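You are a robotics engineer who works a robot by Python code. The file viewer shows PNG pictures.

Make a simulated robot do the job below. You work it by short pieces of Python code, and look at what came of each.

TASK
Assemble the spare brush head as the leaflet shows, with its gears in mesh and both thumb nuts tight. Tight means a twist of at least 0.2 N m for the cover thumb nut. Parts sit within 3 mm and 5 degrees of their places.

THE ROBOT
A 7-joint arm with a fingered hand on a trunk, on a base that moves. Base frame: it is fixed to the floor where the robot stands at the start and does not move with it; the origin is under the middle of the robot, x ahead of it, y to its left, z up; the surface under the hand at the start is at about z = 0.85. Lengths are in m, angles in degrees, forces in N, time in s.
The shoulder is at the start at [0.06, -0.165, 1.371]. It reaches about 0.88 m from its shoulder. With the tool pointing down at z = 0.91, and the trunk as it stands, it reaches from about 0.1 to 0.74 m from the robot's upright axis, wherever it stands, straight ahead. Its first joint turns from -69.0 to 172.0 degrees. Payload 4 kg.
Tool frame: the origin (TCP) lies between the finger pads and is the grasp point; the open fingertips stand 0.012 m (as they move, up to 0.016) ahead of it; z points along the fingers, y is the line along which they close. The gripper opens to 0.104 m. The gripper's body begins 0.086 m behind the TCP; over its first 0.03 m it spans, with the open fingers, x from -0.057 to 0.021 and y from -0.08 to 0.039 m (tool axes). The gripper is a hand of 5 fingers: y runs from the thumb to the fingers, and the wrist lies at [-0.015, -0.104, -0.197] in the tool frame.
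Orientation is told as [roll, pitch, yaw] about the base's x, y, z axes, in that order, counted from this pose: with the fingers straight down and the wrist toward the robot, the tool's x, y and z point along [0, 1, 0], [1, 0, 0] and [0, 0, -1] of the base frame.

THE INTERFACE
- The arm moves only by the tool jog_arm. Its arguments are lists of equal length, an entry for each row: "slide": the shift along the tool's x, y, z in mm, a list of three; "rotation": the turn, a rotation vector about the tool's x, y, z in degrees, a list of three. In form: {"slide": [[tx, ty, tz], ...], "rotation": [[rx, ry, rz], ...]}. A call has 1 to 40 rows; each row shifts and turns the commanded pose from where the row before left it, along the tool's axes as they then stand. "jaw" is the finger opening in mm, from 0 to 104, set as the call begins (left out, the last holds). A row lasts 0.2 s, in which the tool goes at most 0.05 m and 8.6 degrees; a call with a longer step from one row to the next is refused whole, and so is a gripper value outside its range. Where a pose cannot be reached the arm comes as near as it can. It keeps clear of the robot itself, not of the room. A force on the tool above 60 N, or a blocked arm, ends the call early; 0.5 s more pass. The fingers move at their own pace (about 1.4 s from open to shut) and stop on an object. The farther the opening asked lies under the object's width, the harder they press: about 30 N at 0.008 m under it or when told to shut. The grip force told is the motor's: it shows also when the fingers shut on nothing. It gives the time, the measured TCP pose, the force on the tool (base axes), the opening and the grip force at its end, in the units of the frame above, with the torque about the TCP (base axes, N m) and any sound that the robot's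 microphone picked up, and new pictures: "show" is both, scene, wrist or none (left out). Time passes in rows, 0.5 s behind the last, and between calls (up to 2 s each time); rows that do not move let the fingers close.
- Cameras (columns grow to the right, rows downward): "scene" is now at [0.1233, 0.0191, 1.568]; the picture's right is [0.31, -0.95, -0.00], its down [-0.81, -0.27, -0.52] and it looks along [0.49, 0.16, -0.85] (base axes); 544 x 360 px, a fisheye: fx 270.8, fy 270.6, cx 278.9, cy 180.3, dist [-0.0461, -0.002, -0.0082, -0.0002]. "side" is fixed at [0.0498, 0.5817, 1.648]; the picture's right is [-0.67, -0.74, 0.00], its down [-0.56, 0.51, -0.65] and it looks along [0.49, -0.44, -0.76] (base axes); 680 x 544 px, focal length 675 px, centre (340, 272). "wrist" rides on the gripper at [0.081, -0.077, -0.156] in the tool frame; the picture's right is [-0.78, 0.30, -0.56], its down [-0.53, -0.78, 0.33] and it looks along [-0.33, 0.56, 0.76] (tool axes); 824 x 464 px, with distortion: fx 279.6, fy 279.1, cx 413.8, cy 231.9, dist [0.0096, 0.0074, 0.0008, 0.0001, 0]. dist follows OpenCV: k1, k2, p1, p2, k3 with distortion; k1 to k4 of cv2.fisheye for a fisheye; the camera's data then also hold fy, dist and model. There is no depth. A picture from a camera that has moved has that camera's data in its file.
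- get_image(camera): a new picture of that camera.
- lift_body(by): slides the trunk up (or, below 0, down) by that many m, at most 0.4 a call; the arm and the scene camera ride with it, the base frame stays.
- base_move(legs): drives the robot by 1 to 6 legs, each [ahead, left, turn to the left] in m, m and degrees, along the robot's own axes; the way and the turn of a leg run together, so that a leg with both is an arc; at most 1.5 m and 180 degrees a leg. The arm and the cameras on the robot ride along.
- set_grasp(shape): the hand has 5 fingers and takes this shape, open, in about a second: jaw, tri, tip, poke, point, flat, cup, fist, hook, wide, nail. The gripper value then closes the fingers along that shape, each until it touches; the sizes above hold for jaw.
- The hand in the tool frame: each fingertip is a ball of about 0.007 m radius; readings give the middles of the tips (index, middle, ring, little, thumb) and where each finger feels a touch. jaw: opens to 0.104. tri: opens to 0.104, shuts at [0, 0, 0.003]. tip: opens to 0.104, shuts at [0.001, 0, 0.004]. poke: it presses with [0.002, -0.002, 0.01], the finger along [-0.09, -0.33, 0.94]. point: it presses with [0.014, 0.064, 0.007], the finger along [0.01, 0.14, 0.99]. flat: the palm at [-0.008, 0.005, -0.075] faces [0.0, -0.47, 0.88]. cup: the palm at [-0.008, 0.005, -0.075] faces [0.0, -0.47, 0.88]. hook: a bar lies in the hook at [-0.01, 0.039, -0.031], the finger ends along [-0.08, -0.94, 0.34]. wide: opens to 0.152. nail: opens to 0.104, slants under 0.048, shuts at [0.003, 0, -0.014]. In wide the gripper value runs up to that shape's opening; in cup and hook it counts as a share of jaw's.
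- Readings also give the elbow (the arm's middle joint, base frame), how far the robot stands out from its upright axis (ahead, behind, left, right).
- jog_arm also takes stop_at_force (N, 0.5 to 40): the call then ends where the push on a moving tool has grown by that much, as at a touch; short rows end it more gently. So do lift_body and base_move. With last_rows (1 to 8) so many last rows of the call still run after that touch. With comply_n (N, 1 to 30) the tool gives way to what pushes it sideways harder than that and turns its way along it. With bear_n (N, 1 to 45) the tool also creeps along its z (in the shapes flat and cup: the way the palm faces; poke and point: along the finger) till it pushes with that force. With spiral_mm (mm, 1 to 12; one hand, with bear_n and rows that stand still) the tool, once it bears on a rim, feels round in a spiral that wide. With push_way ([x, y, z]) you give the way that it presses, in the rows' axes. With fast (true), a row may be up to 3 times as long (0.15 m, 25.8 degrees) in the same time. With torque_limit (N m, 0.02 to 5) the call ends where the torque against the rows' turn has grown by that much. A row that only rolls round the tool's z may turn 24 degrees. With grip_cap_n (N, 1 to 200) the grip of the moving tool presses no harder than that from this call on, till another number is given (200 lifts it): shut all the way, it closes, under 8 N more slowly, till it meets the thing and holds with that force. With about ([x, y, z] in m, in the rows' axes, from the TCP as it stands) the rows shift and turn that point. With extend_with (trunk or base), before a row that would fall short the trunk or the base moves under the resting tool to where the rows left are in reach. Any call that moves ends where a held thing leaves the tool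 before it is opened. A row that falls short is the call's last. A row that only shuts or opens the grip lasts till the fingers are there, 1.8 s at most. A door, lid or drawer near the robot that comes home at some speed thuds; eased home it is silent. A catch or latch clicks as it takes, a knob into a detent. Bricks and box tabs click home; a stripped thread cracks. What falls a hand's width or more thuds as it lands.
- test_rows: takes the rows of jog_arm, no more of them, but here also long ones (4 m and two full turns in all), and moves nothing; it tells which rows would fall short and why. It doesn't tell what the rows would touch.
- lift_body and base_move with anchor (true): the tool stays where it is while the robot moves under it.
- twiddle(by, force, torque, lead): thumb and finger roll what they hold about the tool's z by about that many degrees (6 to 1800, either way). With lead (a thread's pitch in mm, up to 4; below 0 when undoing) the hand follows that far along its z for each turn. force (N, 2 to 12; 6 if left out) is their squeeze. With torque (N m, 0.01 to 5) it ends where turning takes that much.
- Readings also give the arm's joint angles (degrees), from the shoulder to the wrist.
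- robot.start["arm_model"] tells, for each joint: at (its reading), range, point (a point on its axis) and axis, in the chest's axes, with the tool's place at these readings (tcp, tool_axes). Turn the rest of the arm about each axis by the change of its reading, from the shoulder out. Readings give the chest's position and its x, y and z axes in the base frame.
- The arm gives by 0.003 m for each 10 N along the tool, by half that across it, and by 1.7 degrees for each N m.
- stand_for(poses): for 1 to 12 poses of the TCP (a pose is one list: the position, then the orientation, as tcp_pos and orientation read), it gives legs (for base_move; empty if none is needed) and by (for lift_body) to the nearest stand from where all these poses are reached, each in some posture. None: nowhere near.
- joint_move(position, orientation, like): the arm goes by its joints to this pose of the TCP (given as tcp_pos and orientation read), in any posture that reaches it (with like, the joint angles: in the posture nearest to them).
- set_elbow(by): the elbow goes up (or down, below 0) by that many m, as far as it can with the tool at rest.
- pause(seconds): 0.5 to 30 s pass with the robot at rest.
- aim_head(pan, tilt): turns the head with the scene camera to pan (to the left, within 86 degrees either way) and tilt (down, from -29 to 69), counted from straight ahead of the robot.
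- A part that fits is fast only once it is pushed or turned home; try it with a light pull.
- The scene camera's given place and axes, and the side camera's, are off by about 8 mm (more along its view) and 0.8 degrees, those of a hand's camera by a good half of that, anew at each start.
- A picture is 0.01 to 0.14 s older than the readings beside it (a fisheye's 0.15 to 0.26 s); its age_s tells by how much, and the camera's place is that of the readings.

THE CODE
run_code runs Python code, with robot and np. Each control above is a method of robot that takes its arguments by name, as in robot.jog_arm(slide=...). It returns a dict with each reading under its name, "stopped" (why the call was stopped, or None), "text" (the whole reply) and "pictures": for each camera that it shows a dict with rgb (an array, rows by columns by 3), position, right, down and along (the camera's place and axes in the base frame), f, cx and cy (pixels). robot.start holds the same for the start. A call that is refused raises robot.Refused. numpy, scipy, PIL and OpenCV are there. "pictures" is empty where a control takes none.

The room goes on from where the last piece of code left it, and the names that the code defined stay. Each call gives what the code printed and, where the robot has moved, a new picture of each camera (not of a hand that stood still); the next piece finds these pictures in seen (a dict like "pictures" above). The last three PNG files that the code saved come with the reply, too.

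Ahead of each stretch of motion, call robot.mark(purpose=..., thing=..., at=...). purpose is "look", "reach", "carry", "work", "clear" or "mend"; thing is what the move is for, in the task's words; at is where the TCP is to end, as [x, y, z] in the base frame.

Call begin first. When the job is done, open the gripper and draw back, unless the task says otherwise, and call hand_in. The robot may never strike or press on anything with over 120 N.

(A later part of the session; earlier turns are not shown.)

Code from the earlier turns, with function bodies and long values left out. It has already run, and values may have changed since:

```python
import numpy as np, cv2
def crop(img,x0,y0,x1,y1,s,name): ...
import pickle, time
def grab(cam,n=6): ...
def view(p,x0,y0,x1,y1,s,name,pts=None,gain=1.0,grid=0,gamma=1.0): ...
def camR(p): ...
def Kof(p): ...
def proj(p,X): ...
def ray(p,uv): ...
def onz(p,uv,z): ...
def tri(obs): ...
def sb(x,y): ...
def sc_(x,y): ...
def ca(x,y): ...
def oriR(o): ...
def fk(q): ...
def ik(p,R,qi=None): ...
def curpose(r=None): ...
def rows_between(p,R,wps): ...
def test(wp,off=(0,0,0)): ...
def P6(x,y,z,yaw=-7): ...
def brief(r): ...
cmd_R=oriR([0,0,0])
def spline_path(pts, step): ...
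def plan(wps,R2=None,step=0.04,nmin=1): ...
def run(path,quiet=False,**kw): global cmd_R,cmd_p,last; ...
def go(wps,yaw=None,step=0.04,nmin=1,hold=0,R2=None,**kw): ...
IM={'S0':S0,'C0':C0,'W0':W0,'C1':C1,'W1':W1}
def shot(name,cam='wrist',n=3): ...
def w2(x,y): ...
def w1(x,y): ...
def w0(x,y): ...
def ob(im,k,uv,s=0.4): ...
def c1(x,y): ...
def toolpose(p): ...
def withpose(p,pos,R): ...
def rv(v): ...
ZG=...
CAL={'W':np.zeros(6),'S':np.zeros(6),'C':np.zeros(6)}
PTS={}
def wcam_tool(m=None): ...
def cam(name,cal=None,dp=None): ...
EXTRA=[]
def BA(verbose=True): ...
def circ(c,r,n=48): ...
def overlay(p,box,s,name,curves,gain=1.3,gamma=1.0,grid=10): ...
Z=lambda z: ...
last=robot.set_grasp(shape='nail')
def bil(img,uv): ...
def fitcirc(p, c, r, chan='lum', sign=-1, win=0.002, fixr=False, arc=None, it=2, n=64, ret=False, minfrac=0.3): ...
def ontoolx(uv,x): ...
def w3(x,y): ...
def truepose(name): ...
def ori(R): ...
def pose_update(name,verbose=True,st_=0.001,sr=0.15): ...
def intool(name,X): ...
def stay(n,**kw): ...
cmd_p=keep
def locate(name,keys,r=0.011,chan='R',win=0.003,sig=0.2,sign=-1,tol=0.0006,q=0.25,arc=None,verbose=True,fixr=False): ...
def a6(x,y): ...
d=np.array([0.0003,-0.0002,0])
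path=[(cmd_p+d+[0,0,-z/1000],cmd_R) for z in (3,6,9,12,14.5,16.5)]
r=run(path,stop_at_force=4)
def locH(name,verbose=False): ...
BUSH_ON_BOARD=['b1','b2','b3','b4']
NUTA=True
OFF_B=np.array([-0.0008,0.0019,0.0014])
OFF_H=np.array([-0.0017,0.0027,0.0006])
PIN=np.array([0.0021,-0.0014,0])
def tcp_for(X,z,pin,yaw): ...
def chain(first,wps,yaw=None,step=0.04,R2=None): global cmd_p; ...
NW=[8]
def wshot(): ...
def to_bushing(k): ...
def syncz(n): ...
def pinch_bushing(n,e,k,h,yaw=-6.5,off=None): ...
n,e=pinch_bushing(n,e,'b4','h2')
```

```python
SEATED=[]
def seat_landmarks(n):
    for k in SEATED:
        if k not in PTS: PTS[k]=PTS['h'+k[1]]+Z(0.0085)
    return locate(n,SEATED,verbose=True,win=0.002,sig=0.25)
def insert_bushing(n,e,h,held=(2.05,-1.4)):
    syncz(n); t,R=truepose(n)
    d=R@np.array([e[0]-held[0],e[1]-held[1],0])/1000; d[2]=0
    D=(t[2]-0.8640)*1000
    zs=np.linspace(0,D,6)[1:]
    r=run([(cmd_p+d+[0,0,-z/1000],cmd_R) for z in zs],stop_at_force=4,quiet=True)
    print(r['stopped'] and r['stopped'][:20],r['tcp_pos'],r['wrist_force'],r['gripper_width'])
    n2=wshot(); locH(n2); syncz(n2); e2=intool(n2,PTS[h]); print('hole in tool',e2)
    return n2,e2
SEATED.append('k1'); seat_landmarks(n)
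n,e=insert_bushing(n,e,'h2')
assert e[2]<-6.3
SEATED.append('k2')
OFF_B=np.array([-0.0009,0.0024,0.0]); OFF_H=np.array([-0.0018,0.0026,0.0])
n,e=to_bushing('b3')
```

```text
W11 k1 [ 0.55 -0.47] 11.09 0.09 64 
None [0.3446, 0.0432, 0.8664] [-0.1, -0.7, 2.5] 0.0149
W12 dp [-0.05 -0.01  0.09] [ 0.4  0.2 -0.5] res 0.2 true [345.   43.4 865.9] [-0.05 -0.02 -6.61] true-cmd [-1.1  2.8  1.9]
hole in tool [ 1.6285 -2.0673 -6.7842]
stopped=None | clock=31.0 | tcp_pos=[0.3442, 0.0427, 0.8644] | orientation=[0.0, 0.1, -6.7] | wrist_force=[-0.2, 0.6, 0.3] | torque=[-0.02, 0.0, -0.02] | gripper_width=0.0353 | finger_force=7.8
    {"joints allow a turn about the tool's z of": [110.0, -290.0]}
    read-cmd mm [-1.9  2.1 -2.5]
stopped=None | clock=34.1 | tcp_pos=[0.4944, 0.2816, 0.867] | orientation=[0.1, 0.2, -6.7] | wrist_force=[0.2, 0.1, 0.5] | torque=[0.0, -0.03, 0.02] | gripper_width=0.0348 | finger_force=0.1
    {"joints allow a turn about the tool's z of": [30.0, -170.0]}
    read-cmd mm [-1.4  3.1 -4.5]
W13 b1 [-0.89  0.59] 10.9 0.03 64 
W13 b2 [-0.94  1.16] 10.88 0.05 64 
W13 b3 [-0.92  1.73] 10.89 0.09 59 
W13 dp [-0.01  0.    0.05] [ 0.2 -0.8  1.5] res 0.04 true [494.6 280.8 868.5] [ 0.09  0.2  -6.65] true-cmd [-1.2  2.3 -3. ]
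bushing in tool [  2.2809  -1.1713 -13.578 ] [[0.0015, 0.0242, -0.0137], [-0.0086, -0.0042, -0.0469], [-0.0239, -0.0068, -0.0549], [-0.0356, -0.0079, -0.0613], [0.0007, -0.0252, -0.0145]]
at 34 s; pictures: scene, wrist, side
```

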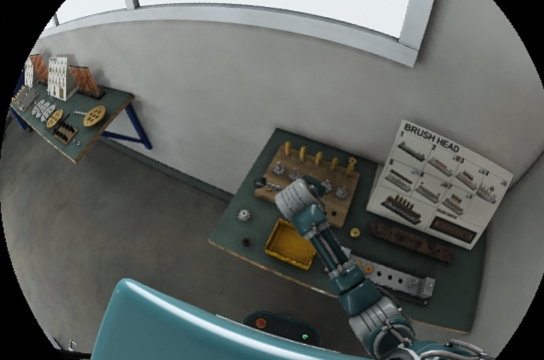

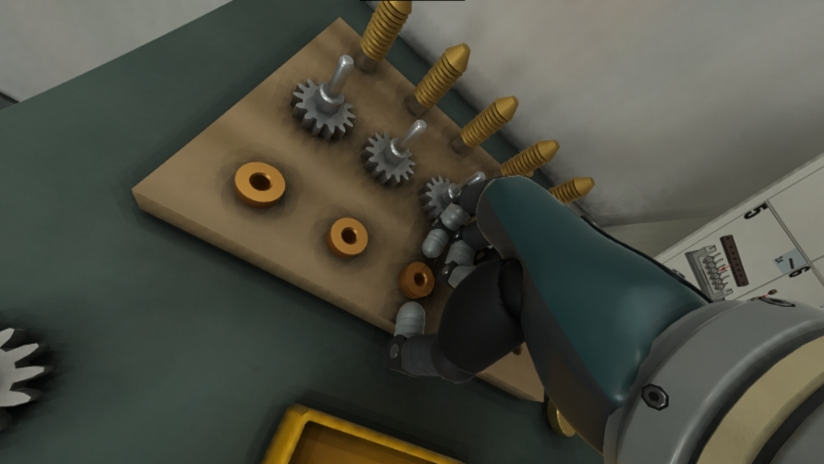

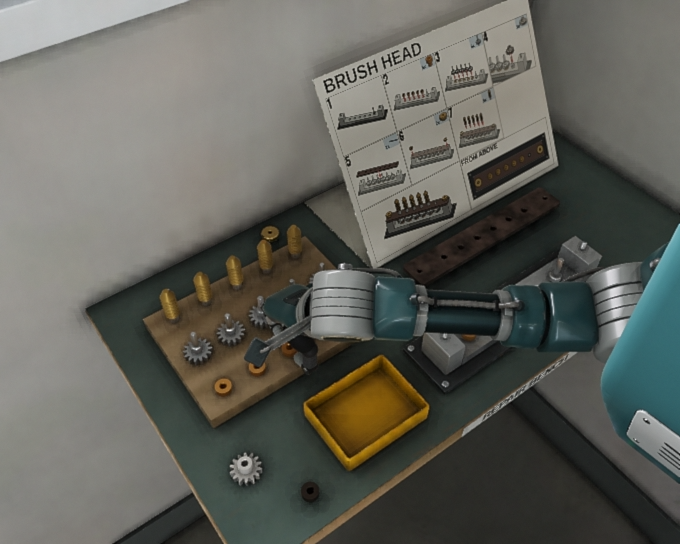

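```python
print(last['joint angles'],last['elbow'])
n,e=pinch_bushing(n,e,'b3','h3')
print(last['joint angles'],last['elbow']); seat_landmarks(n)
```

```text
[17.0, 3.0, -48.8, 87.4, -16.0, -75.6, 57.8] [0.1733, 0.0425, 1.0495]
press [-0.7, -0.4, -0.3] None
stopped=None | clock=37.2 | tcp_pos=[0.493, 0.2819, 0.8666] | orientation=[0.2, 0.0, -6.5] | wrist_force=[0.1, -0.2, 3.0] | torque=[-0.02, -0.02, -0.04] | gripper_width=0.0156 | finger_force=8.4
    {'mean force': [-0.52, -0.41, 3.84], 'touch': [[0.001, 0.01, -0.0097], None, None, None, [-0.0002, -0.0115, -0.0116]], "joints allow a turn about the tool's z of": [30.0, -170.0]}
    read-cmd mm [-3.   3.2 -1.9]
W14 dp [-0.03  0.01 -0.04] [ 1.9 -1.2 -1.1] res 0.07 true [494.9 280.7 865.5] [ 0.17  0.01 -6.54] true-cmd [-1.1  2.  -3. ]
stopped=None | clock=40.9 | tcp_pos=[0.3419, 0.0074, 0.8824] | orientation=[0.1, 0.1, -6.5] | wrist_force=[-0.2, -0.3, 0.1] | torque=[0.03, -0.04, 0.05] | gripper_width=0.0154 | finger_force=8.5
    {'touch': [[0.001, 0.0096, -0.011], None, None, None, [0.0002, -0.0113, -0.0116]], "joints allow a turn about the tool's z of": [110.0, -60.0]}
    read-cmd mm [-0.3  1.7 -1.1]
W15 dp [ 0.01 -0.02 -0.01] [-1.9  0.5 -0.3] res 0.07 true [340.    7.9 882.1] [ 0.11  0.08 -6.51] true-cmd [-2.2  2.1 -1.4]
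hole in tool [ 2.5963 -1.0534  9.3701]
held (array([ 0.0028, -0.0018, -0.016 ]), 0.011, 0.11722173089552188, 21)
[-18.7, 48.4, -28.5, 124.8, -4.0, -60.3, 61.7] [0.0027, -0.2074, 1.1477]
W15 k1 [ 0.67 -0.23] 11.06 0.06 64 
W15 k2 [0.27 0.28] 11.11 0.11 64
at 41 s; pictures: scene, wrist, side, a.png
```

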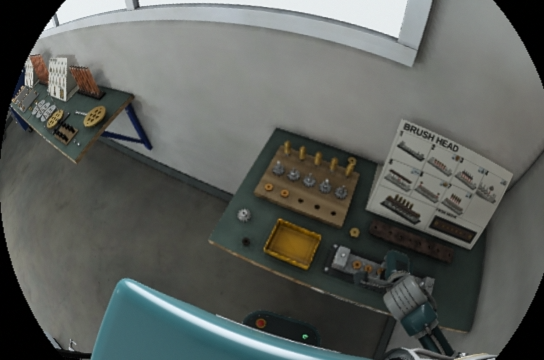

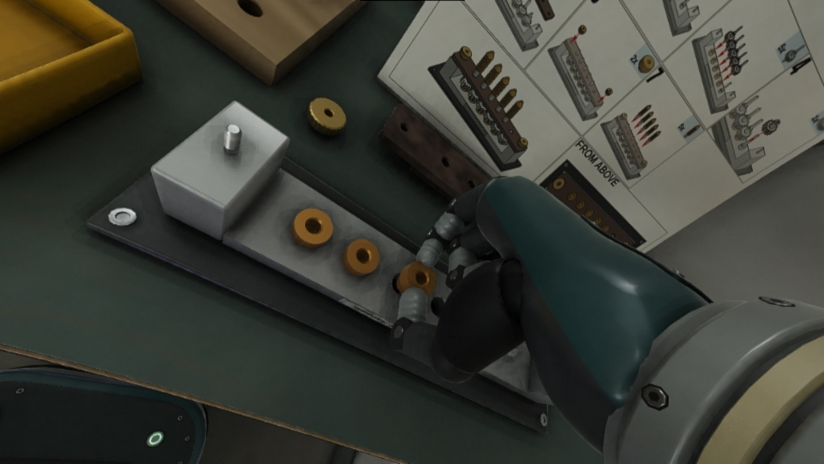

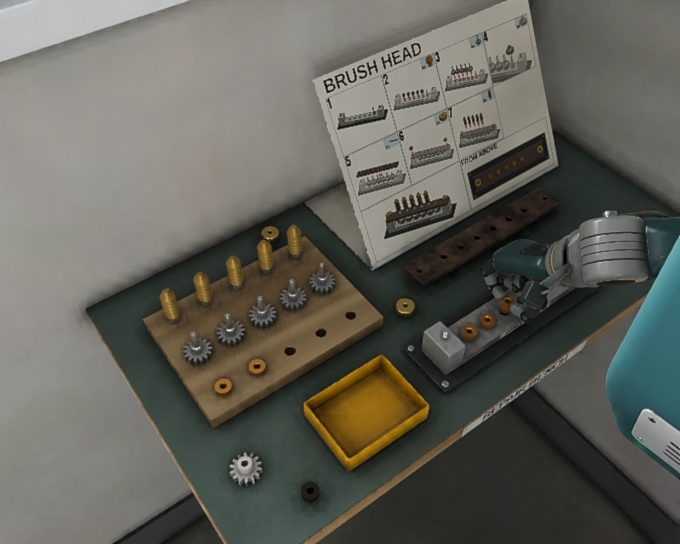

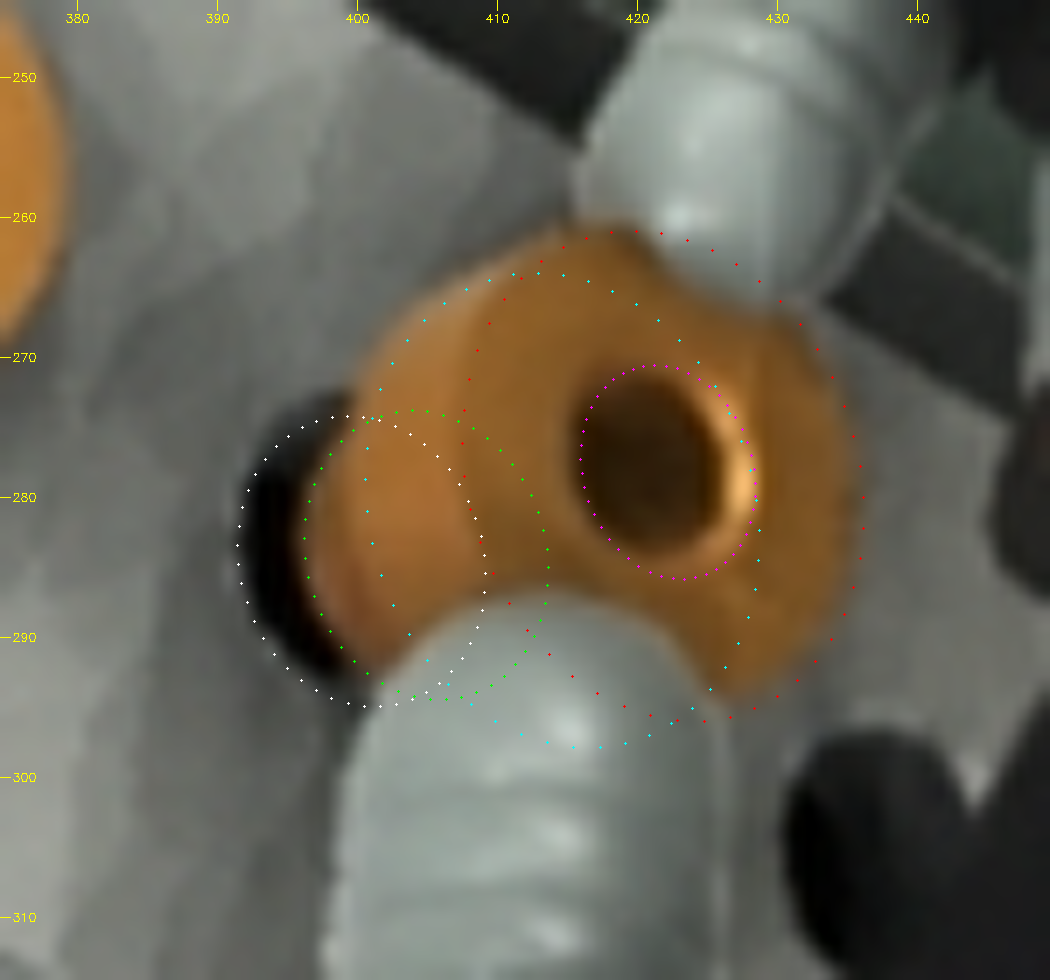

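```python
ZG.append(['k1','k2','k3','k4','k5'])
def e_rows(c,d,p):
    out=[]
    for i in (2,3,4): out+=list((p['h%d'%i]-(p['h1']+(p['h5']-p['h1'])*(i-1)/4))[:2]/0.00005)
    for i in range(1,6):
        if 'k%d'%i in p: out+=list((p['k%d'%i]-p['h%d'%i]-Z(.008))/np.array([0.00015,0.00015,0.0003]))
    return np.array(out)
EXTRA.append(e_rows)
for nn in('W12',): seat_landmarks(nn) if False else locate(nn,['k1'],win=.002,sig=.25)
shot('S15','side',4); locate('S15',['k1','k2'],win=.002,sig=.3)
t0=time.time(); s=BA(False); print(time.time()-t0,np.degrees(CAL['W'][:3]),CAL['W'][3:]*1000)
for k in ZG[1]+['k1','k2']+ZG[0]: print(k,np.round(PTS[k]*1000,1),end='; ')
print(); pose_update(n); e=intool(n,PTS['h3']); print(e)
ct=withpose(IM[n],*wcam_tool())
print(fitcirc(ct,[0.002,-0.0015,-0.016],0.011,'RB',-1,win=0.002,it=3,arc=[(140,220),(40,70)],fixr=True))
c=np.array([0.0025,-0.0014,0])
overlay(ct,(375,245,450,315),14,'a.png',[circ(c+Z(-.016),.011),circ(c+Z(-.008),.011),circ(c+Z(.004),.007),circ(c+Z(-.016),.0048),circ(e/1000,.0072)],gain=1.8)
```

```text
W12 k1 [ 0.63 -0.48] 11.08 0.09 64 
S15 k1 [ 0.68 -1.07] 11.1 0.17 60 
S15 k2 [ 0.32 -0.14] 11.15 0.35 61 REJ
17.85266947746277 [ 0.2507 -0.1068  0.4623] [-0.9635  1.5524 -0.5662]
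h1 [346.9  79.9 873.1]; h2 [343.3  45.2 873.2]; h3 [339.7  10.4 873.1]; h4 [336.1 -24.4 873.1]; h5 [332.4 -59.2 873.1]; k1 [347.1  79.8 881.5]; k2 [343.3  45.2 881.4]; b1 [504.2 386.5 881.7]; b2 [498.8 334.8 881.7]; b3 [493.5 283.1 881.7]; b4 [488.2 231.5 881.8]; b5 [482.9 179.7 881.7]; 
W15 dp [ 0.   -0.   -0.02] [-1.8  0.4 -0.4] res 0.13 true [340.1   7.8 882. ] [ 0.1   0.1  -6.52] true-cmd [-2.1  2.1 -1.5]
[ 2.4693 -0.714   8.926 ]
(array([ 0.0026, -0.0015, -0.016 ]), 0.011, 0.23158788617482287, 21)
at 41 s; pictures: a.png
```

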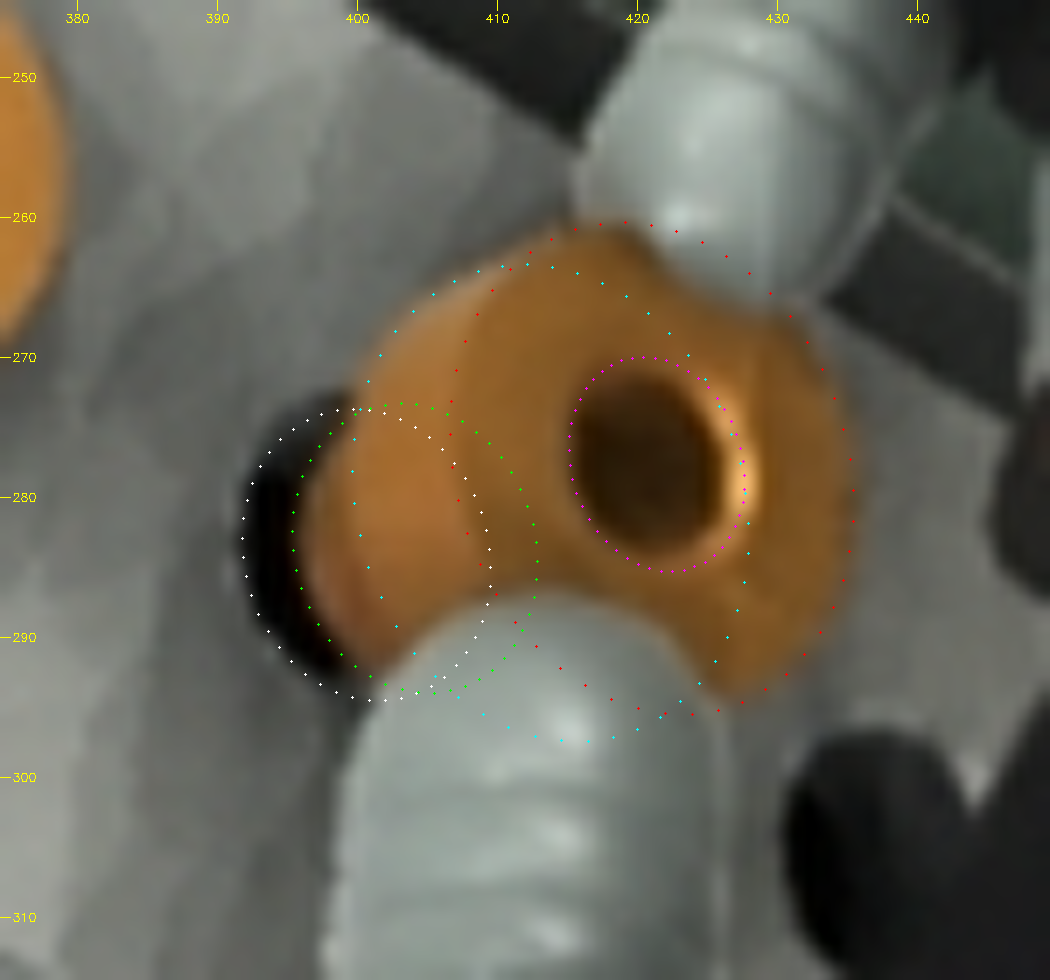

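```python
def insert_bushing(n,e,h,held=(2.05,-1.4)):
    syncz(n); t,R=truepose(n)
    d=R@np.array([e[0]-held[0],e[1]-held[1],0])/1000; d[2]=0
    D=(t[2]-0.8645)*1000
    zs=np.r_[2,np.linspace(2,D,5)[1:]]
    r=run([(cmd_p+d+[0,0,-z/1000],cmd_R) for z in zs],stop_at_force=4,quiet=True)
    print(r['stopped'] and r['stopped'][:20],r['tcp_pos'],r['wrist_force'],r['gripper_width'])
    n2=wshot(); seat_landmarks(n2); locH(n2); e2=intool(n2,PTS[h]); print('hole in tool',e2)
    if r['stopped']: cmd_p[2]=truepose(n2)[0][2]-0.001
    return n2,e2
n,e=insert_bushing(n,e,'h3',held=(2.4,-1.5))
assert e[2]<-6.3
SEATED.append('k3')
OFF_B=np.array([-0.0012,0.0021,-0.001]); OFF_H=np.array([-0.0024,0.0020,0.0])
n,e=to_bushing('b2'); print(last['joint angles'])
```

```text
None [0.3401, 0.0075, 0.8656] [-0.2, -0.2, 2.2] 0.0154
W16 k1 [-1.5  -0.93] 11.02 0.07 64 
W16 k2 [-1.54 -0.69] 11.0 0.09 64 
W16 dp [-0.01 -0.01 -0.04] [1.4 0.9 0.3] res 0.17 true [341.5   8.4 865.9] [ 0.09 -0.01 -6.54] true-cmd [-1.5  2.7  1.4]
hole in tool [ 1.7831 -1.9967 -7.2036]
stopped=None | clock=44.0 | tcp_pos=[0.34, 0.0075, 0.8653] | orientation=[0.1, 0.1, -6.5] | wrist_force=[-0.4, 0.5, -0.1] | torque=[-0.01, -0.04, -0.04] | gripper_width=0.0377 | finger_force=0.1
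    {'touch': [[0.0048, 0.0231, -0.0054], None, None, None, None], "joints allow a turn about the tool's z of": [110.0, -60.0]}
    read-cmd mm [-3.   1.8 -0.2]
stopped=None | clock=47.6 | tcp_pos=[0.4985, 0.3327, 0.8716] | orientation=[0.0, 0.2, -6.7] | wrist_force=[0.0, 0.0, 0.0] | torque=[-0.01, 0.03, -0.03] | gripper_width=0.0349 | finger_force=0.1
    {"joints allow a turn about the tool's z of": [30.0, -150.0]}
    read-cmd mm [-2.7  2.2 -0.9]
W17 b1 [-1.32  0.22] 10.97 0.04 64 
W17 b2 [-1.38  0.55] 10.96 0.1 58 
W17 dp [-0.01  0.    0.02] [ 1.  -0.   0.8] res 0.05 true [499.5 332.7 872.4] [-0.02  0.2  -6.68] true-cmd [-1.7  2.2 -0.1]
bushing in tool [ 2.0704 -0.9275 -9.3477] [[0.0019, 0.0239, -0.0137], [-0.0085, -0.0031, -0.0471], [-0.0253, -0.0069, -0.0551], [-0.0371, -0.008, -0.0621], [0.0022, -0.0248, -0.0148]]
[24.5, -0.9, -57.7, 79.9, -13.2, -77.8, 65.9]
at 48 s; pictures: scene, wrist, side
```

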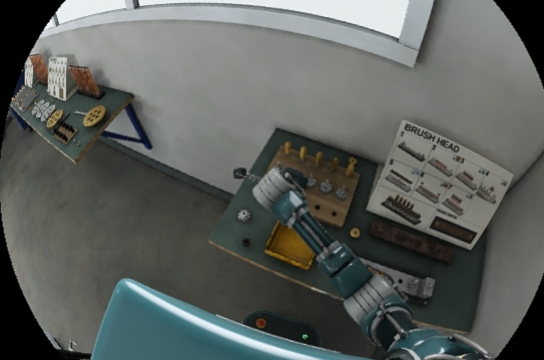

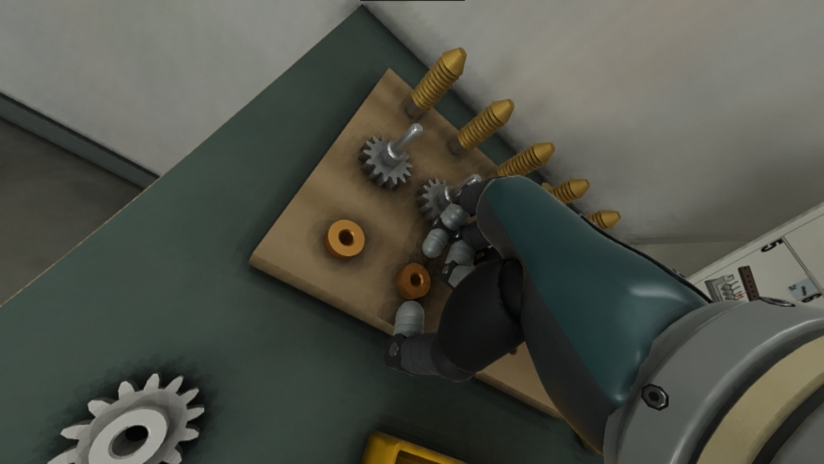

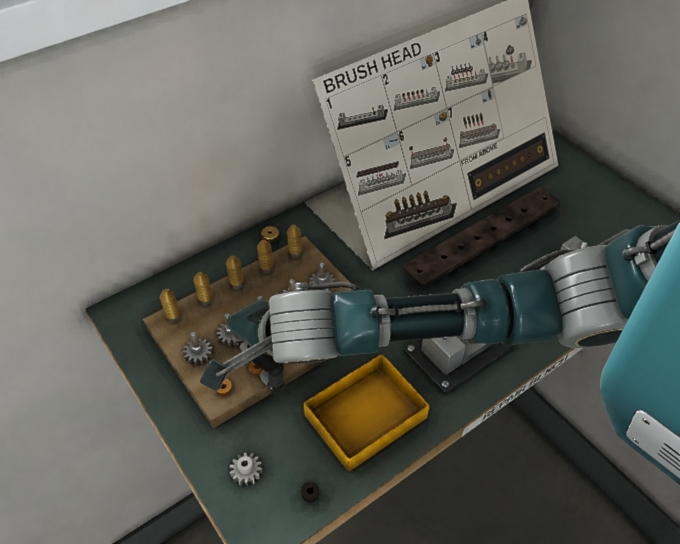

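```python
def zfrom(p,xy,uv):
    zs=np.linspace(0.84,1.0,1601); q=proj(p,np.c_[np.tile(xy,(len(zs),1)),zs]); j=np.argmin(np.linalg.norm(q-uv,axis=1)); return zs[j],np.round(q[j]-uv,1)
ROW=(PTS['h5']-PTS['h1'])/4; POST=PTS['h5']+ROW; print(POST,np.degrees(np.arctan2(-ROW[0],-ROW[1])))
print('post top',zfrom(cam('S0'),POST[:2],sc_(1083,543)),'collar',zfrom(cam('S0'),POST[:2],sc_(1052,630)))
n,e=pinch_bushing(n,e,'b2','h4')
print(last['joint angles'],last['elbow']); seat_landmarks(n); pose_update(n); e=intool(n,PTS['h4']); print(e)
view(IM[n],400,190,520,320,9,'b.png',gain=2.2,grid=10,pts=proj(withpose(IM[n],*wcam_tool()),last['fingertips'])); print(last['fingertips'])
```

```text
[ 0.3288 -0.0939  0.8731] 5.950033314051141
post top (np.float64(0.9139999999999999), array([0.6, 0.2])) collar (np.float64(0.8815999999999999), array([0.5, 0.2]))
press [-0.4, 0.0, -0.2] None
stopped=None | clock=50.7 | tcp_pos=[0.5002, 0.3324, 0.8649] | orientation=[0.1, 0.0, -6.6] | wrist_force=[-0.8, -0.9, 3.5] | torque=[0.02, -0.03, -0.01] | gripper_width=0.0148 | finger_force=8.2
    {'mean force': [-0.47, -0.48, 3.3], 'touch': [[0.0, 0.0091, -0.009], None, None, None, [0.0014, -0.011, -0.0117]], "joints allow a turn about the tool's z of": [20.0, -150.0]}
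    read-cmd mm [-1.3  2.  -3.6]
W18 dp [ 0.  0. -0.] [0.1 0.  0. ] res 0.0 true [500.3 332.4 864.9] [ 0.1  0.  -6.6] true-cmd [-1.3  2.  -3.6]
stopped=None | clock=54.7 | tcp_pos=[0.3367, -0.0259, 0.8818] | orientation=[0.2, 0.1, -6.6] | wrist_force=[0.5, 0.6, -0.4] | torque=[-0.03, 0.03, 0.01] | gripper_width=0.0143 | finger_force=7.8
    {'touch': [[0.0005, 0.0085, -0.0101], None, None, None, [0.0013, -0.0113, -0.0133]], "joints allow a turn about the tool's z of": [120.0, -40.0]}
    read-cmd mm [-2.9  2.7 -1.7]
W19 dp [-0.11 -0.    0.03] [ 0.5 -0.2  0.8] res 0.14 true [337.2 -26.1 882.6] [ 0.09  0.09 -6.57] true-cmd [-2.4  2.5 -0.9]
hole in tool [ 1.5956 -1.3271  9.4698]
held (array([ 0.0027, -0.0019, -0.016 ]), 0.011, 0.2190390170802997, 21)
[-16.1, 60.1, -34.1, 124.2, -2.9, -55.4, 72.7] [0.0263, -0.2453, 1.1968]
W19 k1 [0.07 0.21] 11.04 0.07 64 
W19 k2 [0.03 0.37] 11.01 0.08 64 
W19 k3 [0.7  0.12] 11.02 0.1 64 
W19 dp [-0.01 -0.02  0.04] [ 0.4 -0.5  0.8] res 0.72 true [337.1 -26.4 882.6] [ 0.2   0.08 -6.56] true-cmd [-2.5  2.3 -0.9]
[ 1.8153 -1.2113  9.4308]
[[0.0025, 0.0141, -0.0132], [-0.0076, -0.002, -0.0584], [-0.0255, -0.0047, -0.0656], [-0.0367, -0.0056, -0.0703], [0.0031, -0.0172, -0.0144]]
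at 55 s; pictures: scene, wrist, side, a.png, b.png
```

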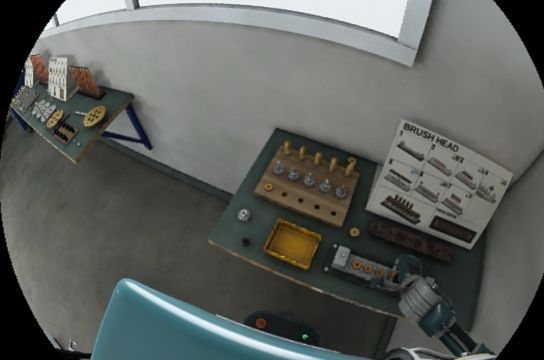

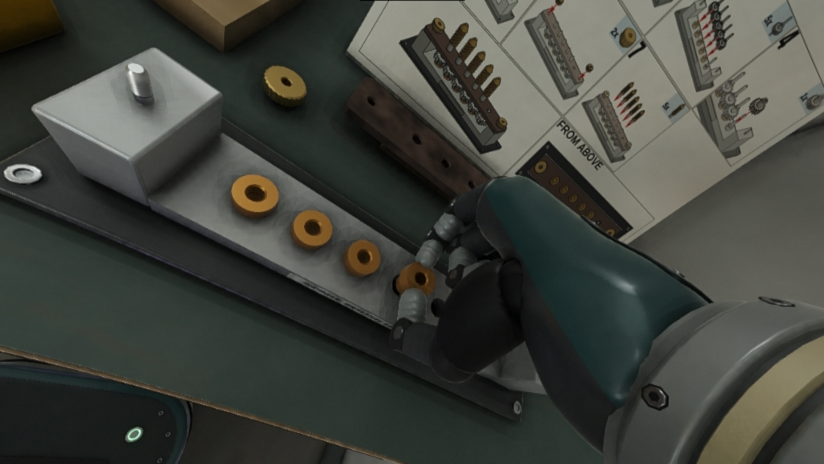

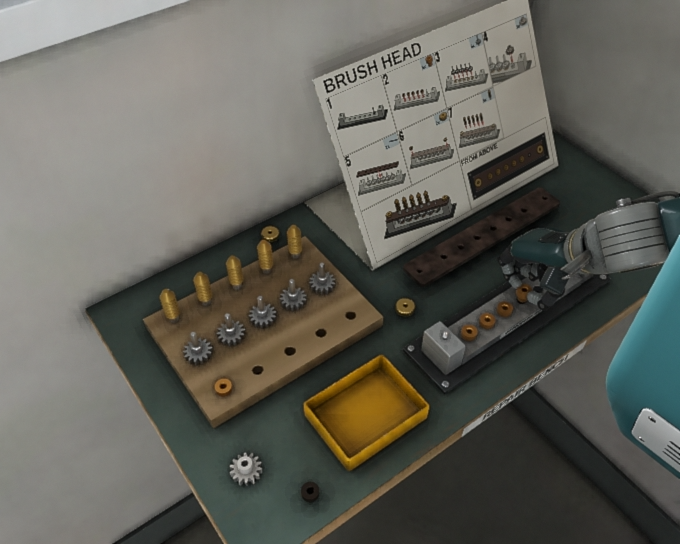

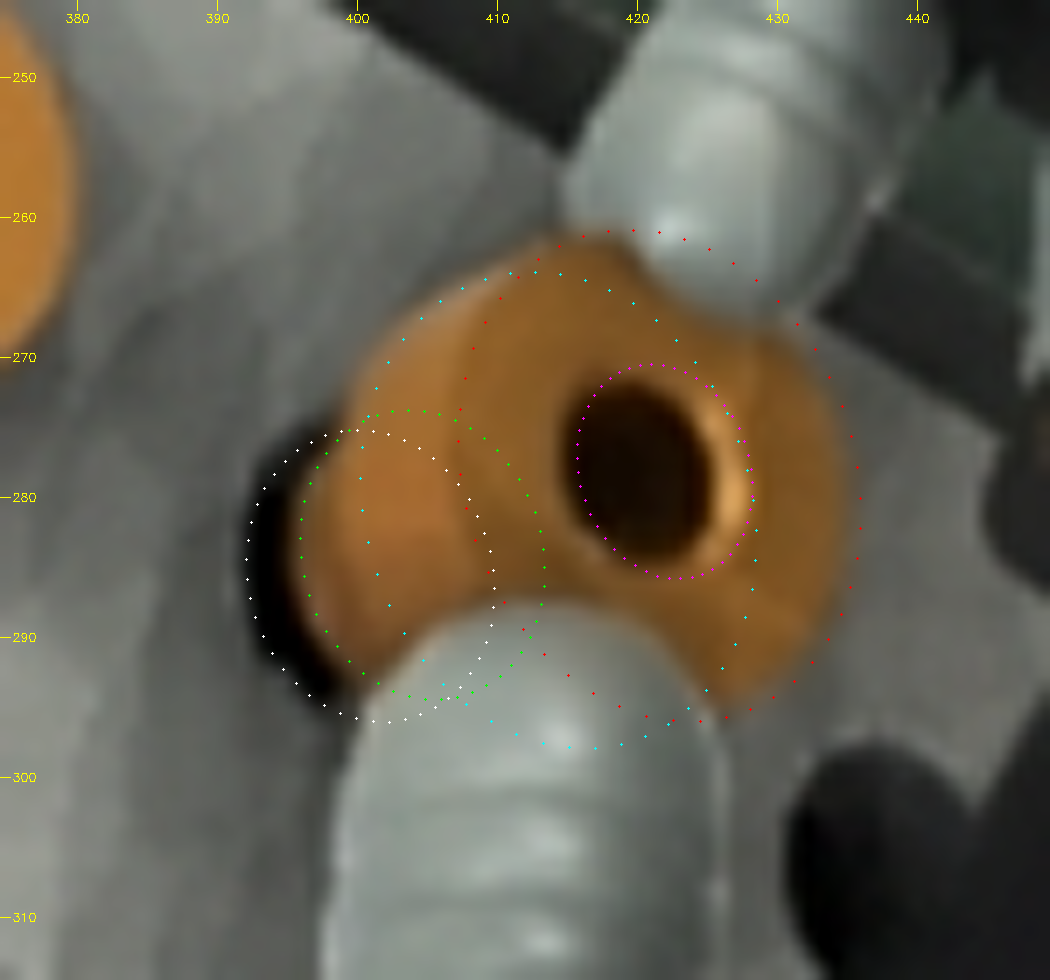

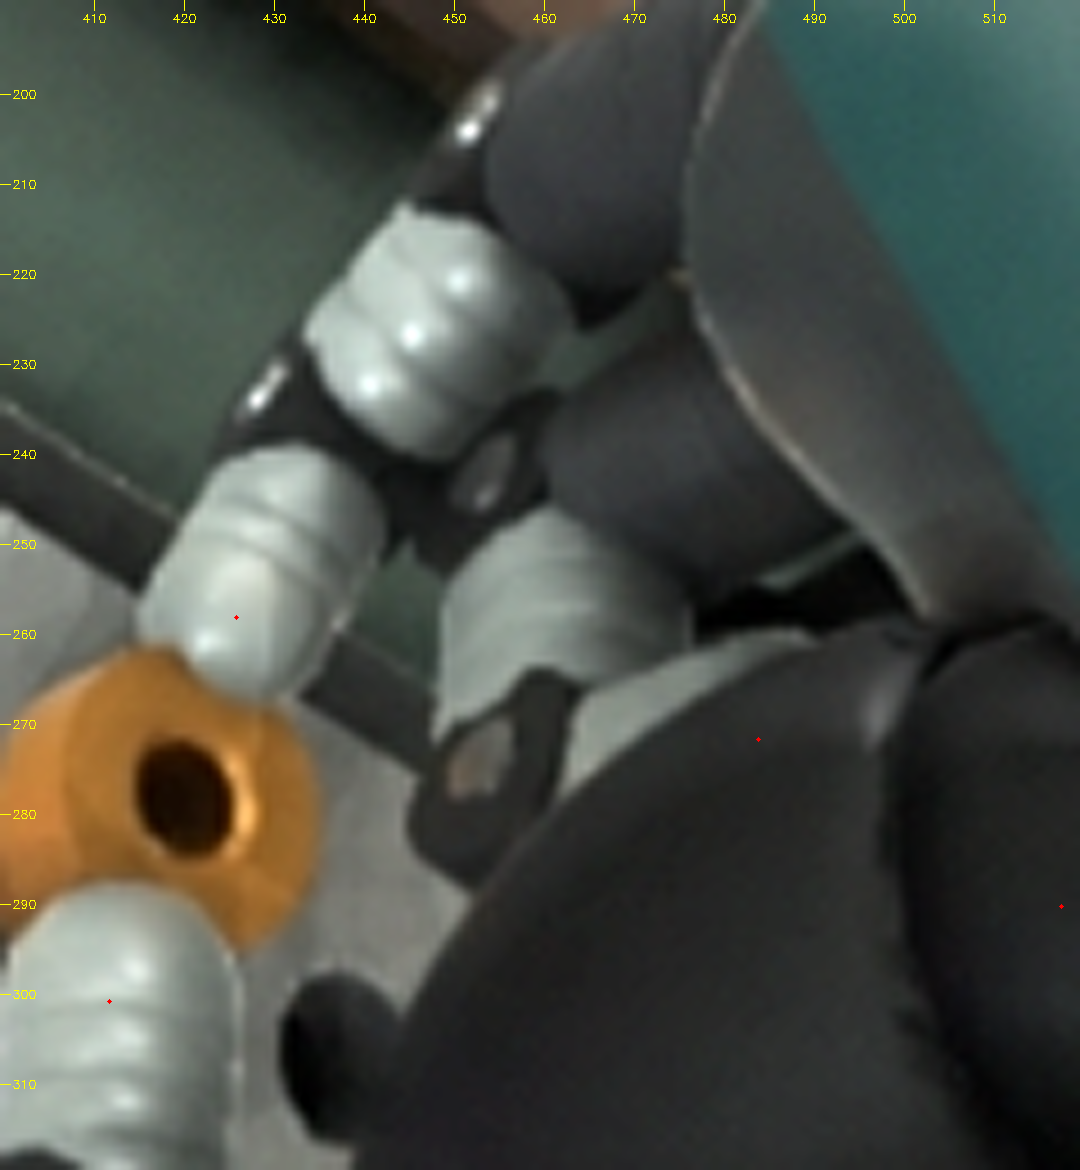

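```python
n,e=insert_bushing(n,e,'h4',held=(2.6,-1.8))
assert e[2]<-6.3
SEATED.append('k4')
OFF_B=np.array([-0.0018,0.0021,-0.0005])
n,e=to_bushing('b1'); print(last['joint angles'])
for yw in (30,36,42):
    print(yw,test([P6(.505,.386,.94),P6(.333,-.06,.94,yw),P6(.333,-.06,.865,yw)],np.zeros(3)))
```

```text
None [0.3375, -0.0271, 0.8676] [-0.3, 0.9, 1.4] 0.015
W20 k1 [0.47 1.05] 11.16 0.06 64 
W20 k2 [0.34 0.84] 11.13 0.07 64 
W20 k3 [0.92 0.22] 11.15 0.09 64 
W20 dp [ 0.08 -0.04  0.1 ] [ 0.3 -0.9 -1.4] res 0.64 true [337.8 -28.  866.2] [ 0.18  0.07 -6.5 ] true-cmd [-2.3  1.5  1.7]
hole in tool [ 3.3799 -2.1875 -6.9136]
stopped=None | clock=57.8 | tcp_pos=[0.3373, -0.0274, 0.8678] | orientation=[0.1, 0.1, -6.7] | wrist_force=[-0.2, -0.5, 0.6] | torque=[-0.01, 0.01, 0.02] | gripper_width=0.0327 | finger_force=0.0
    {"joints allow a turn about the tool's z of": [120.0, -50.0]}
    read-cmd mm [-2.8  2.1  2.3]
stopped=None | clock=62.5 | tcp_pos=[0.5041, 0.3842, 0.8729] | orientation=[0.0, 0.1, -6.7] | wrist_force=[-0.6, -0.4, 0.4] | torque=[0.0, 0.01, 0.01] | gripper_width=0.0337 | finger_force=0.1
    {"joints allow a turn about the tool's z of": [30.0, -130.0]}
    read-cmd mm [-3.   2.   0.9]
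W21 b1 [-0.44  0.44] 11.11 0.09 59 
W21 dp [ 0.  0. -0.] [ 0.3 -0.3  0.3] res 0.01 true [504.4 383.9 873.2] [ 0.   0.1 -6.7] true-cmd [-2.7  1.7  1.2]
bushing in tool [ 2.559  -0.5351 -8.5239] [[0.0022, 0.0238, -0.0134], [-0.0085, -0.0044, -0.0481], [-0.0244, -0.0066, -0.0563], [-0.0366, -0.0077, -0.0616], [0.0011, -0.0247, -0.0142]]
[35.7, -4.8, -71.9, 70.0, -3.8, -78.1, 78.3]
30 every row is in reach
fingertips at the last pose, as now bent (base frame): [[0.355, -0.047, 0.878], [0.336, -0.07, 0.912], [0.342, -0.086, 0.92], [0.347, -0.096, 0.926], [0.313, -0.072, 0.879]]
36 every row is in reach
fingertips at the last pose, as now bent (base frame): [[0.354, -0.045, 0.878], [0.337, -0.07, 0.912], [0.344, -0.085, 0.92], [0.35, -0.095, 0.926], [0.314, -0.074, 0.879]]
42 every row is in reach
fingertips at the last pose, as now bent (base frame): [[0.352, -0.044, 0.878], [0.338, -0.07, 0.912], [0.347, -0.084, 0.92], [0.354, -0.093, 0.926], [0.316, -0.076, 0.879]]
at 63 s; pictures: scene, wrist, side
```

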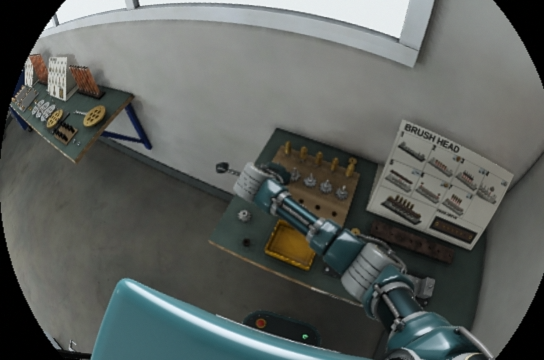

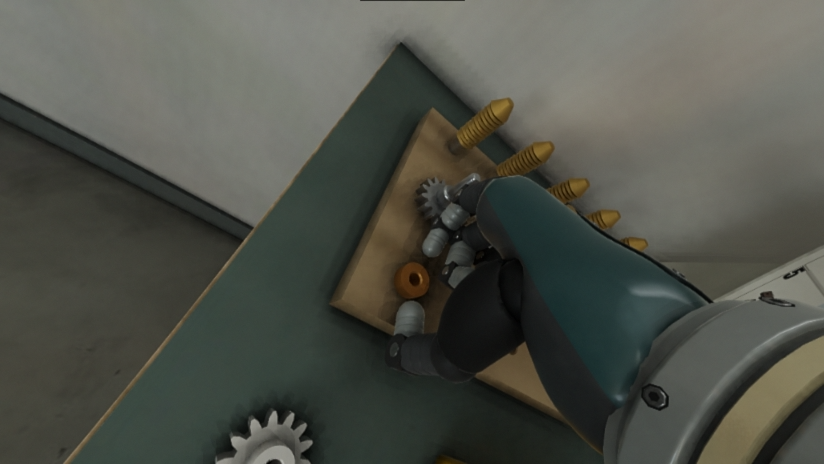

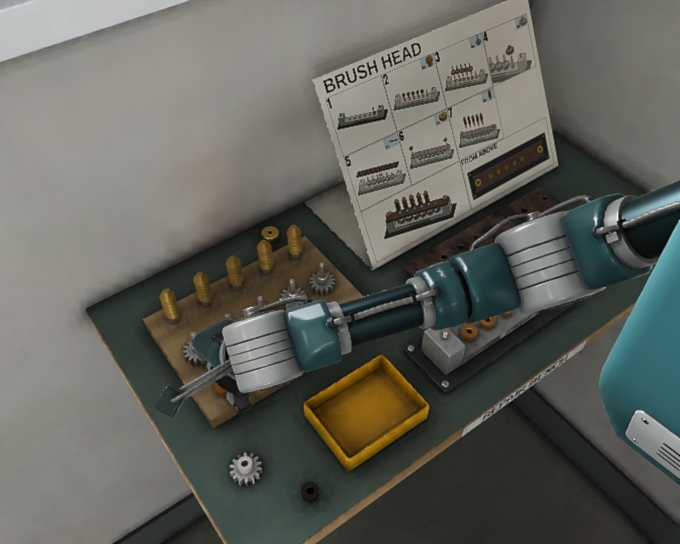

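```python
n,e=pinch_bushing(n,e,'b1','h5',yaw=36,off=np.array([-0.0025,0.002,0]))
print(last['joint angles'],last['elbow']); seat_landmarks(n); pose_update(n); e=intool(n,PTS['h5']); print(e, intool(n,np.r_[POST[:2],0.914]))
overlay(cam(n),(300,170,560,420),5,'b.png',[circ(np.r_[POST[:2],0.914],.004),circ(PTS['h5'],.0072)]+[circ(PTS[k],.011) for k in SEATED],gain=1.8)
```

```text
press [1.4, -0.3, 2.6] [[0.005, 0.0199, -0.006], None, None, None, [0.0017, -0.0254, -0.0067]]
stopped=None | clock=64.7 | tcp_pos=[0.5056, 0.3838, 0.8648] | orientation=[0.2, 0.0, -6.6] | wrist_force=[-0.7, 0.4, 2.0] | torque=[0.0, -0.01, 0.01] | gripper_width=0.0175 | finger_force=8.0
    {'mean force': [0.64, 0.28, 3.14], 'touch': [[0.0039, 0.011, -0.0097], None, None, None, [0.0016, -0.0126, -0.0139]], "joints allow a turn about the tool's z of": [30.0, -130.0]}
    read-cmd mm [-2.3  1.2 -3.7]
stopped=None | clock=70.0 | tcp_pos=[0.3349, -0.0599, 0.8811] | orientation=[0.4, 0.0, 35.8] | wrist_force=[0.0, 0.2, -0.1] | torque=[0.01, 0.0, 0.02] | gripper_width=0.0156 | finger_force=7.6
    {'touch': [[0.0014, 0.0101, -0.0109], None, None, None, [0.0013, -0.0108, -0.0117]], "joints allow a turn about the tool's z of": [150.0, 0.0]}
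    read-cmd mm [-2.4  2.1 -2.4]
W23 dp [ 0.05 -0.01 -0.01] [0.4 0.6 0.6] res 0.04 true [335.3 -59.3 881.7] [ 0.43 -0.04 35.79] true-cmd [-2.   2.7 -1.8]
hole in tool [ 1.7387 -2.2245  8.6018]
held (array([ 0.0031, -0.0009, -0.016 ]), 0.011, 0.1662753550179339, 21)
[25.0, 80.7, -79.7, 114.1, 19.0, -13.4, 41.4] [0.0949, -0.2873, 1.305]
W23 k1 [0.08 0.21] 11.04 0.12 64 
W23 k2 [0.05 0.42] 11.03 0.08 64 
W23 k3 [ 0.44 -0.06] 11.01 0.11 64 
W23 k4 [ 0.35 -0.85] 10.99 0.12 64 
W23 dp [ 0.2  -0.04 -0.05] [ 0.6  0.9 -0.4] res 0.76 true [335.5 -59.  880.7] [ 0.54 -0.15 35.75] true-cmd [-1.8  3.1 -2.8]
[ 1.5688 -2.6526  7.5848] [-24.1506 -25.8046 -33.5943]
at 70 s; pictures: scene, wrist, side, a.png, b.png
```

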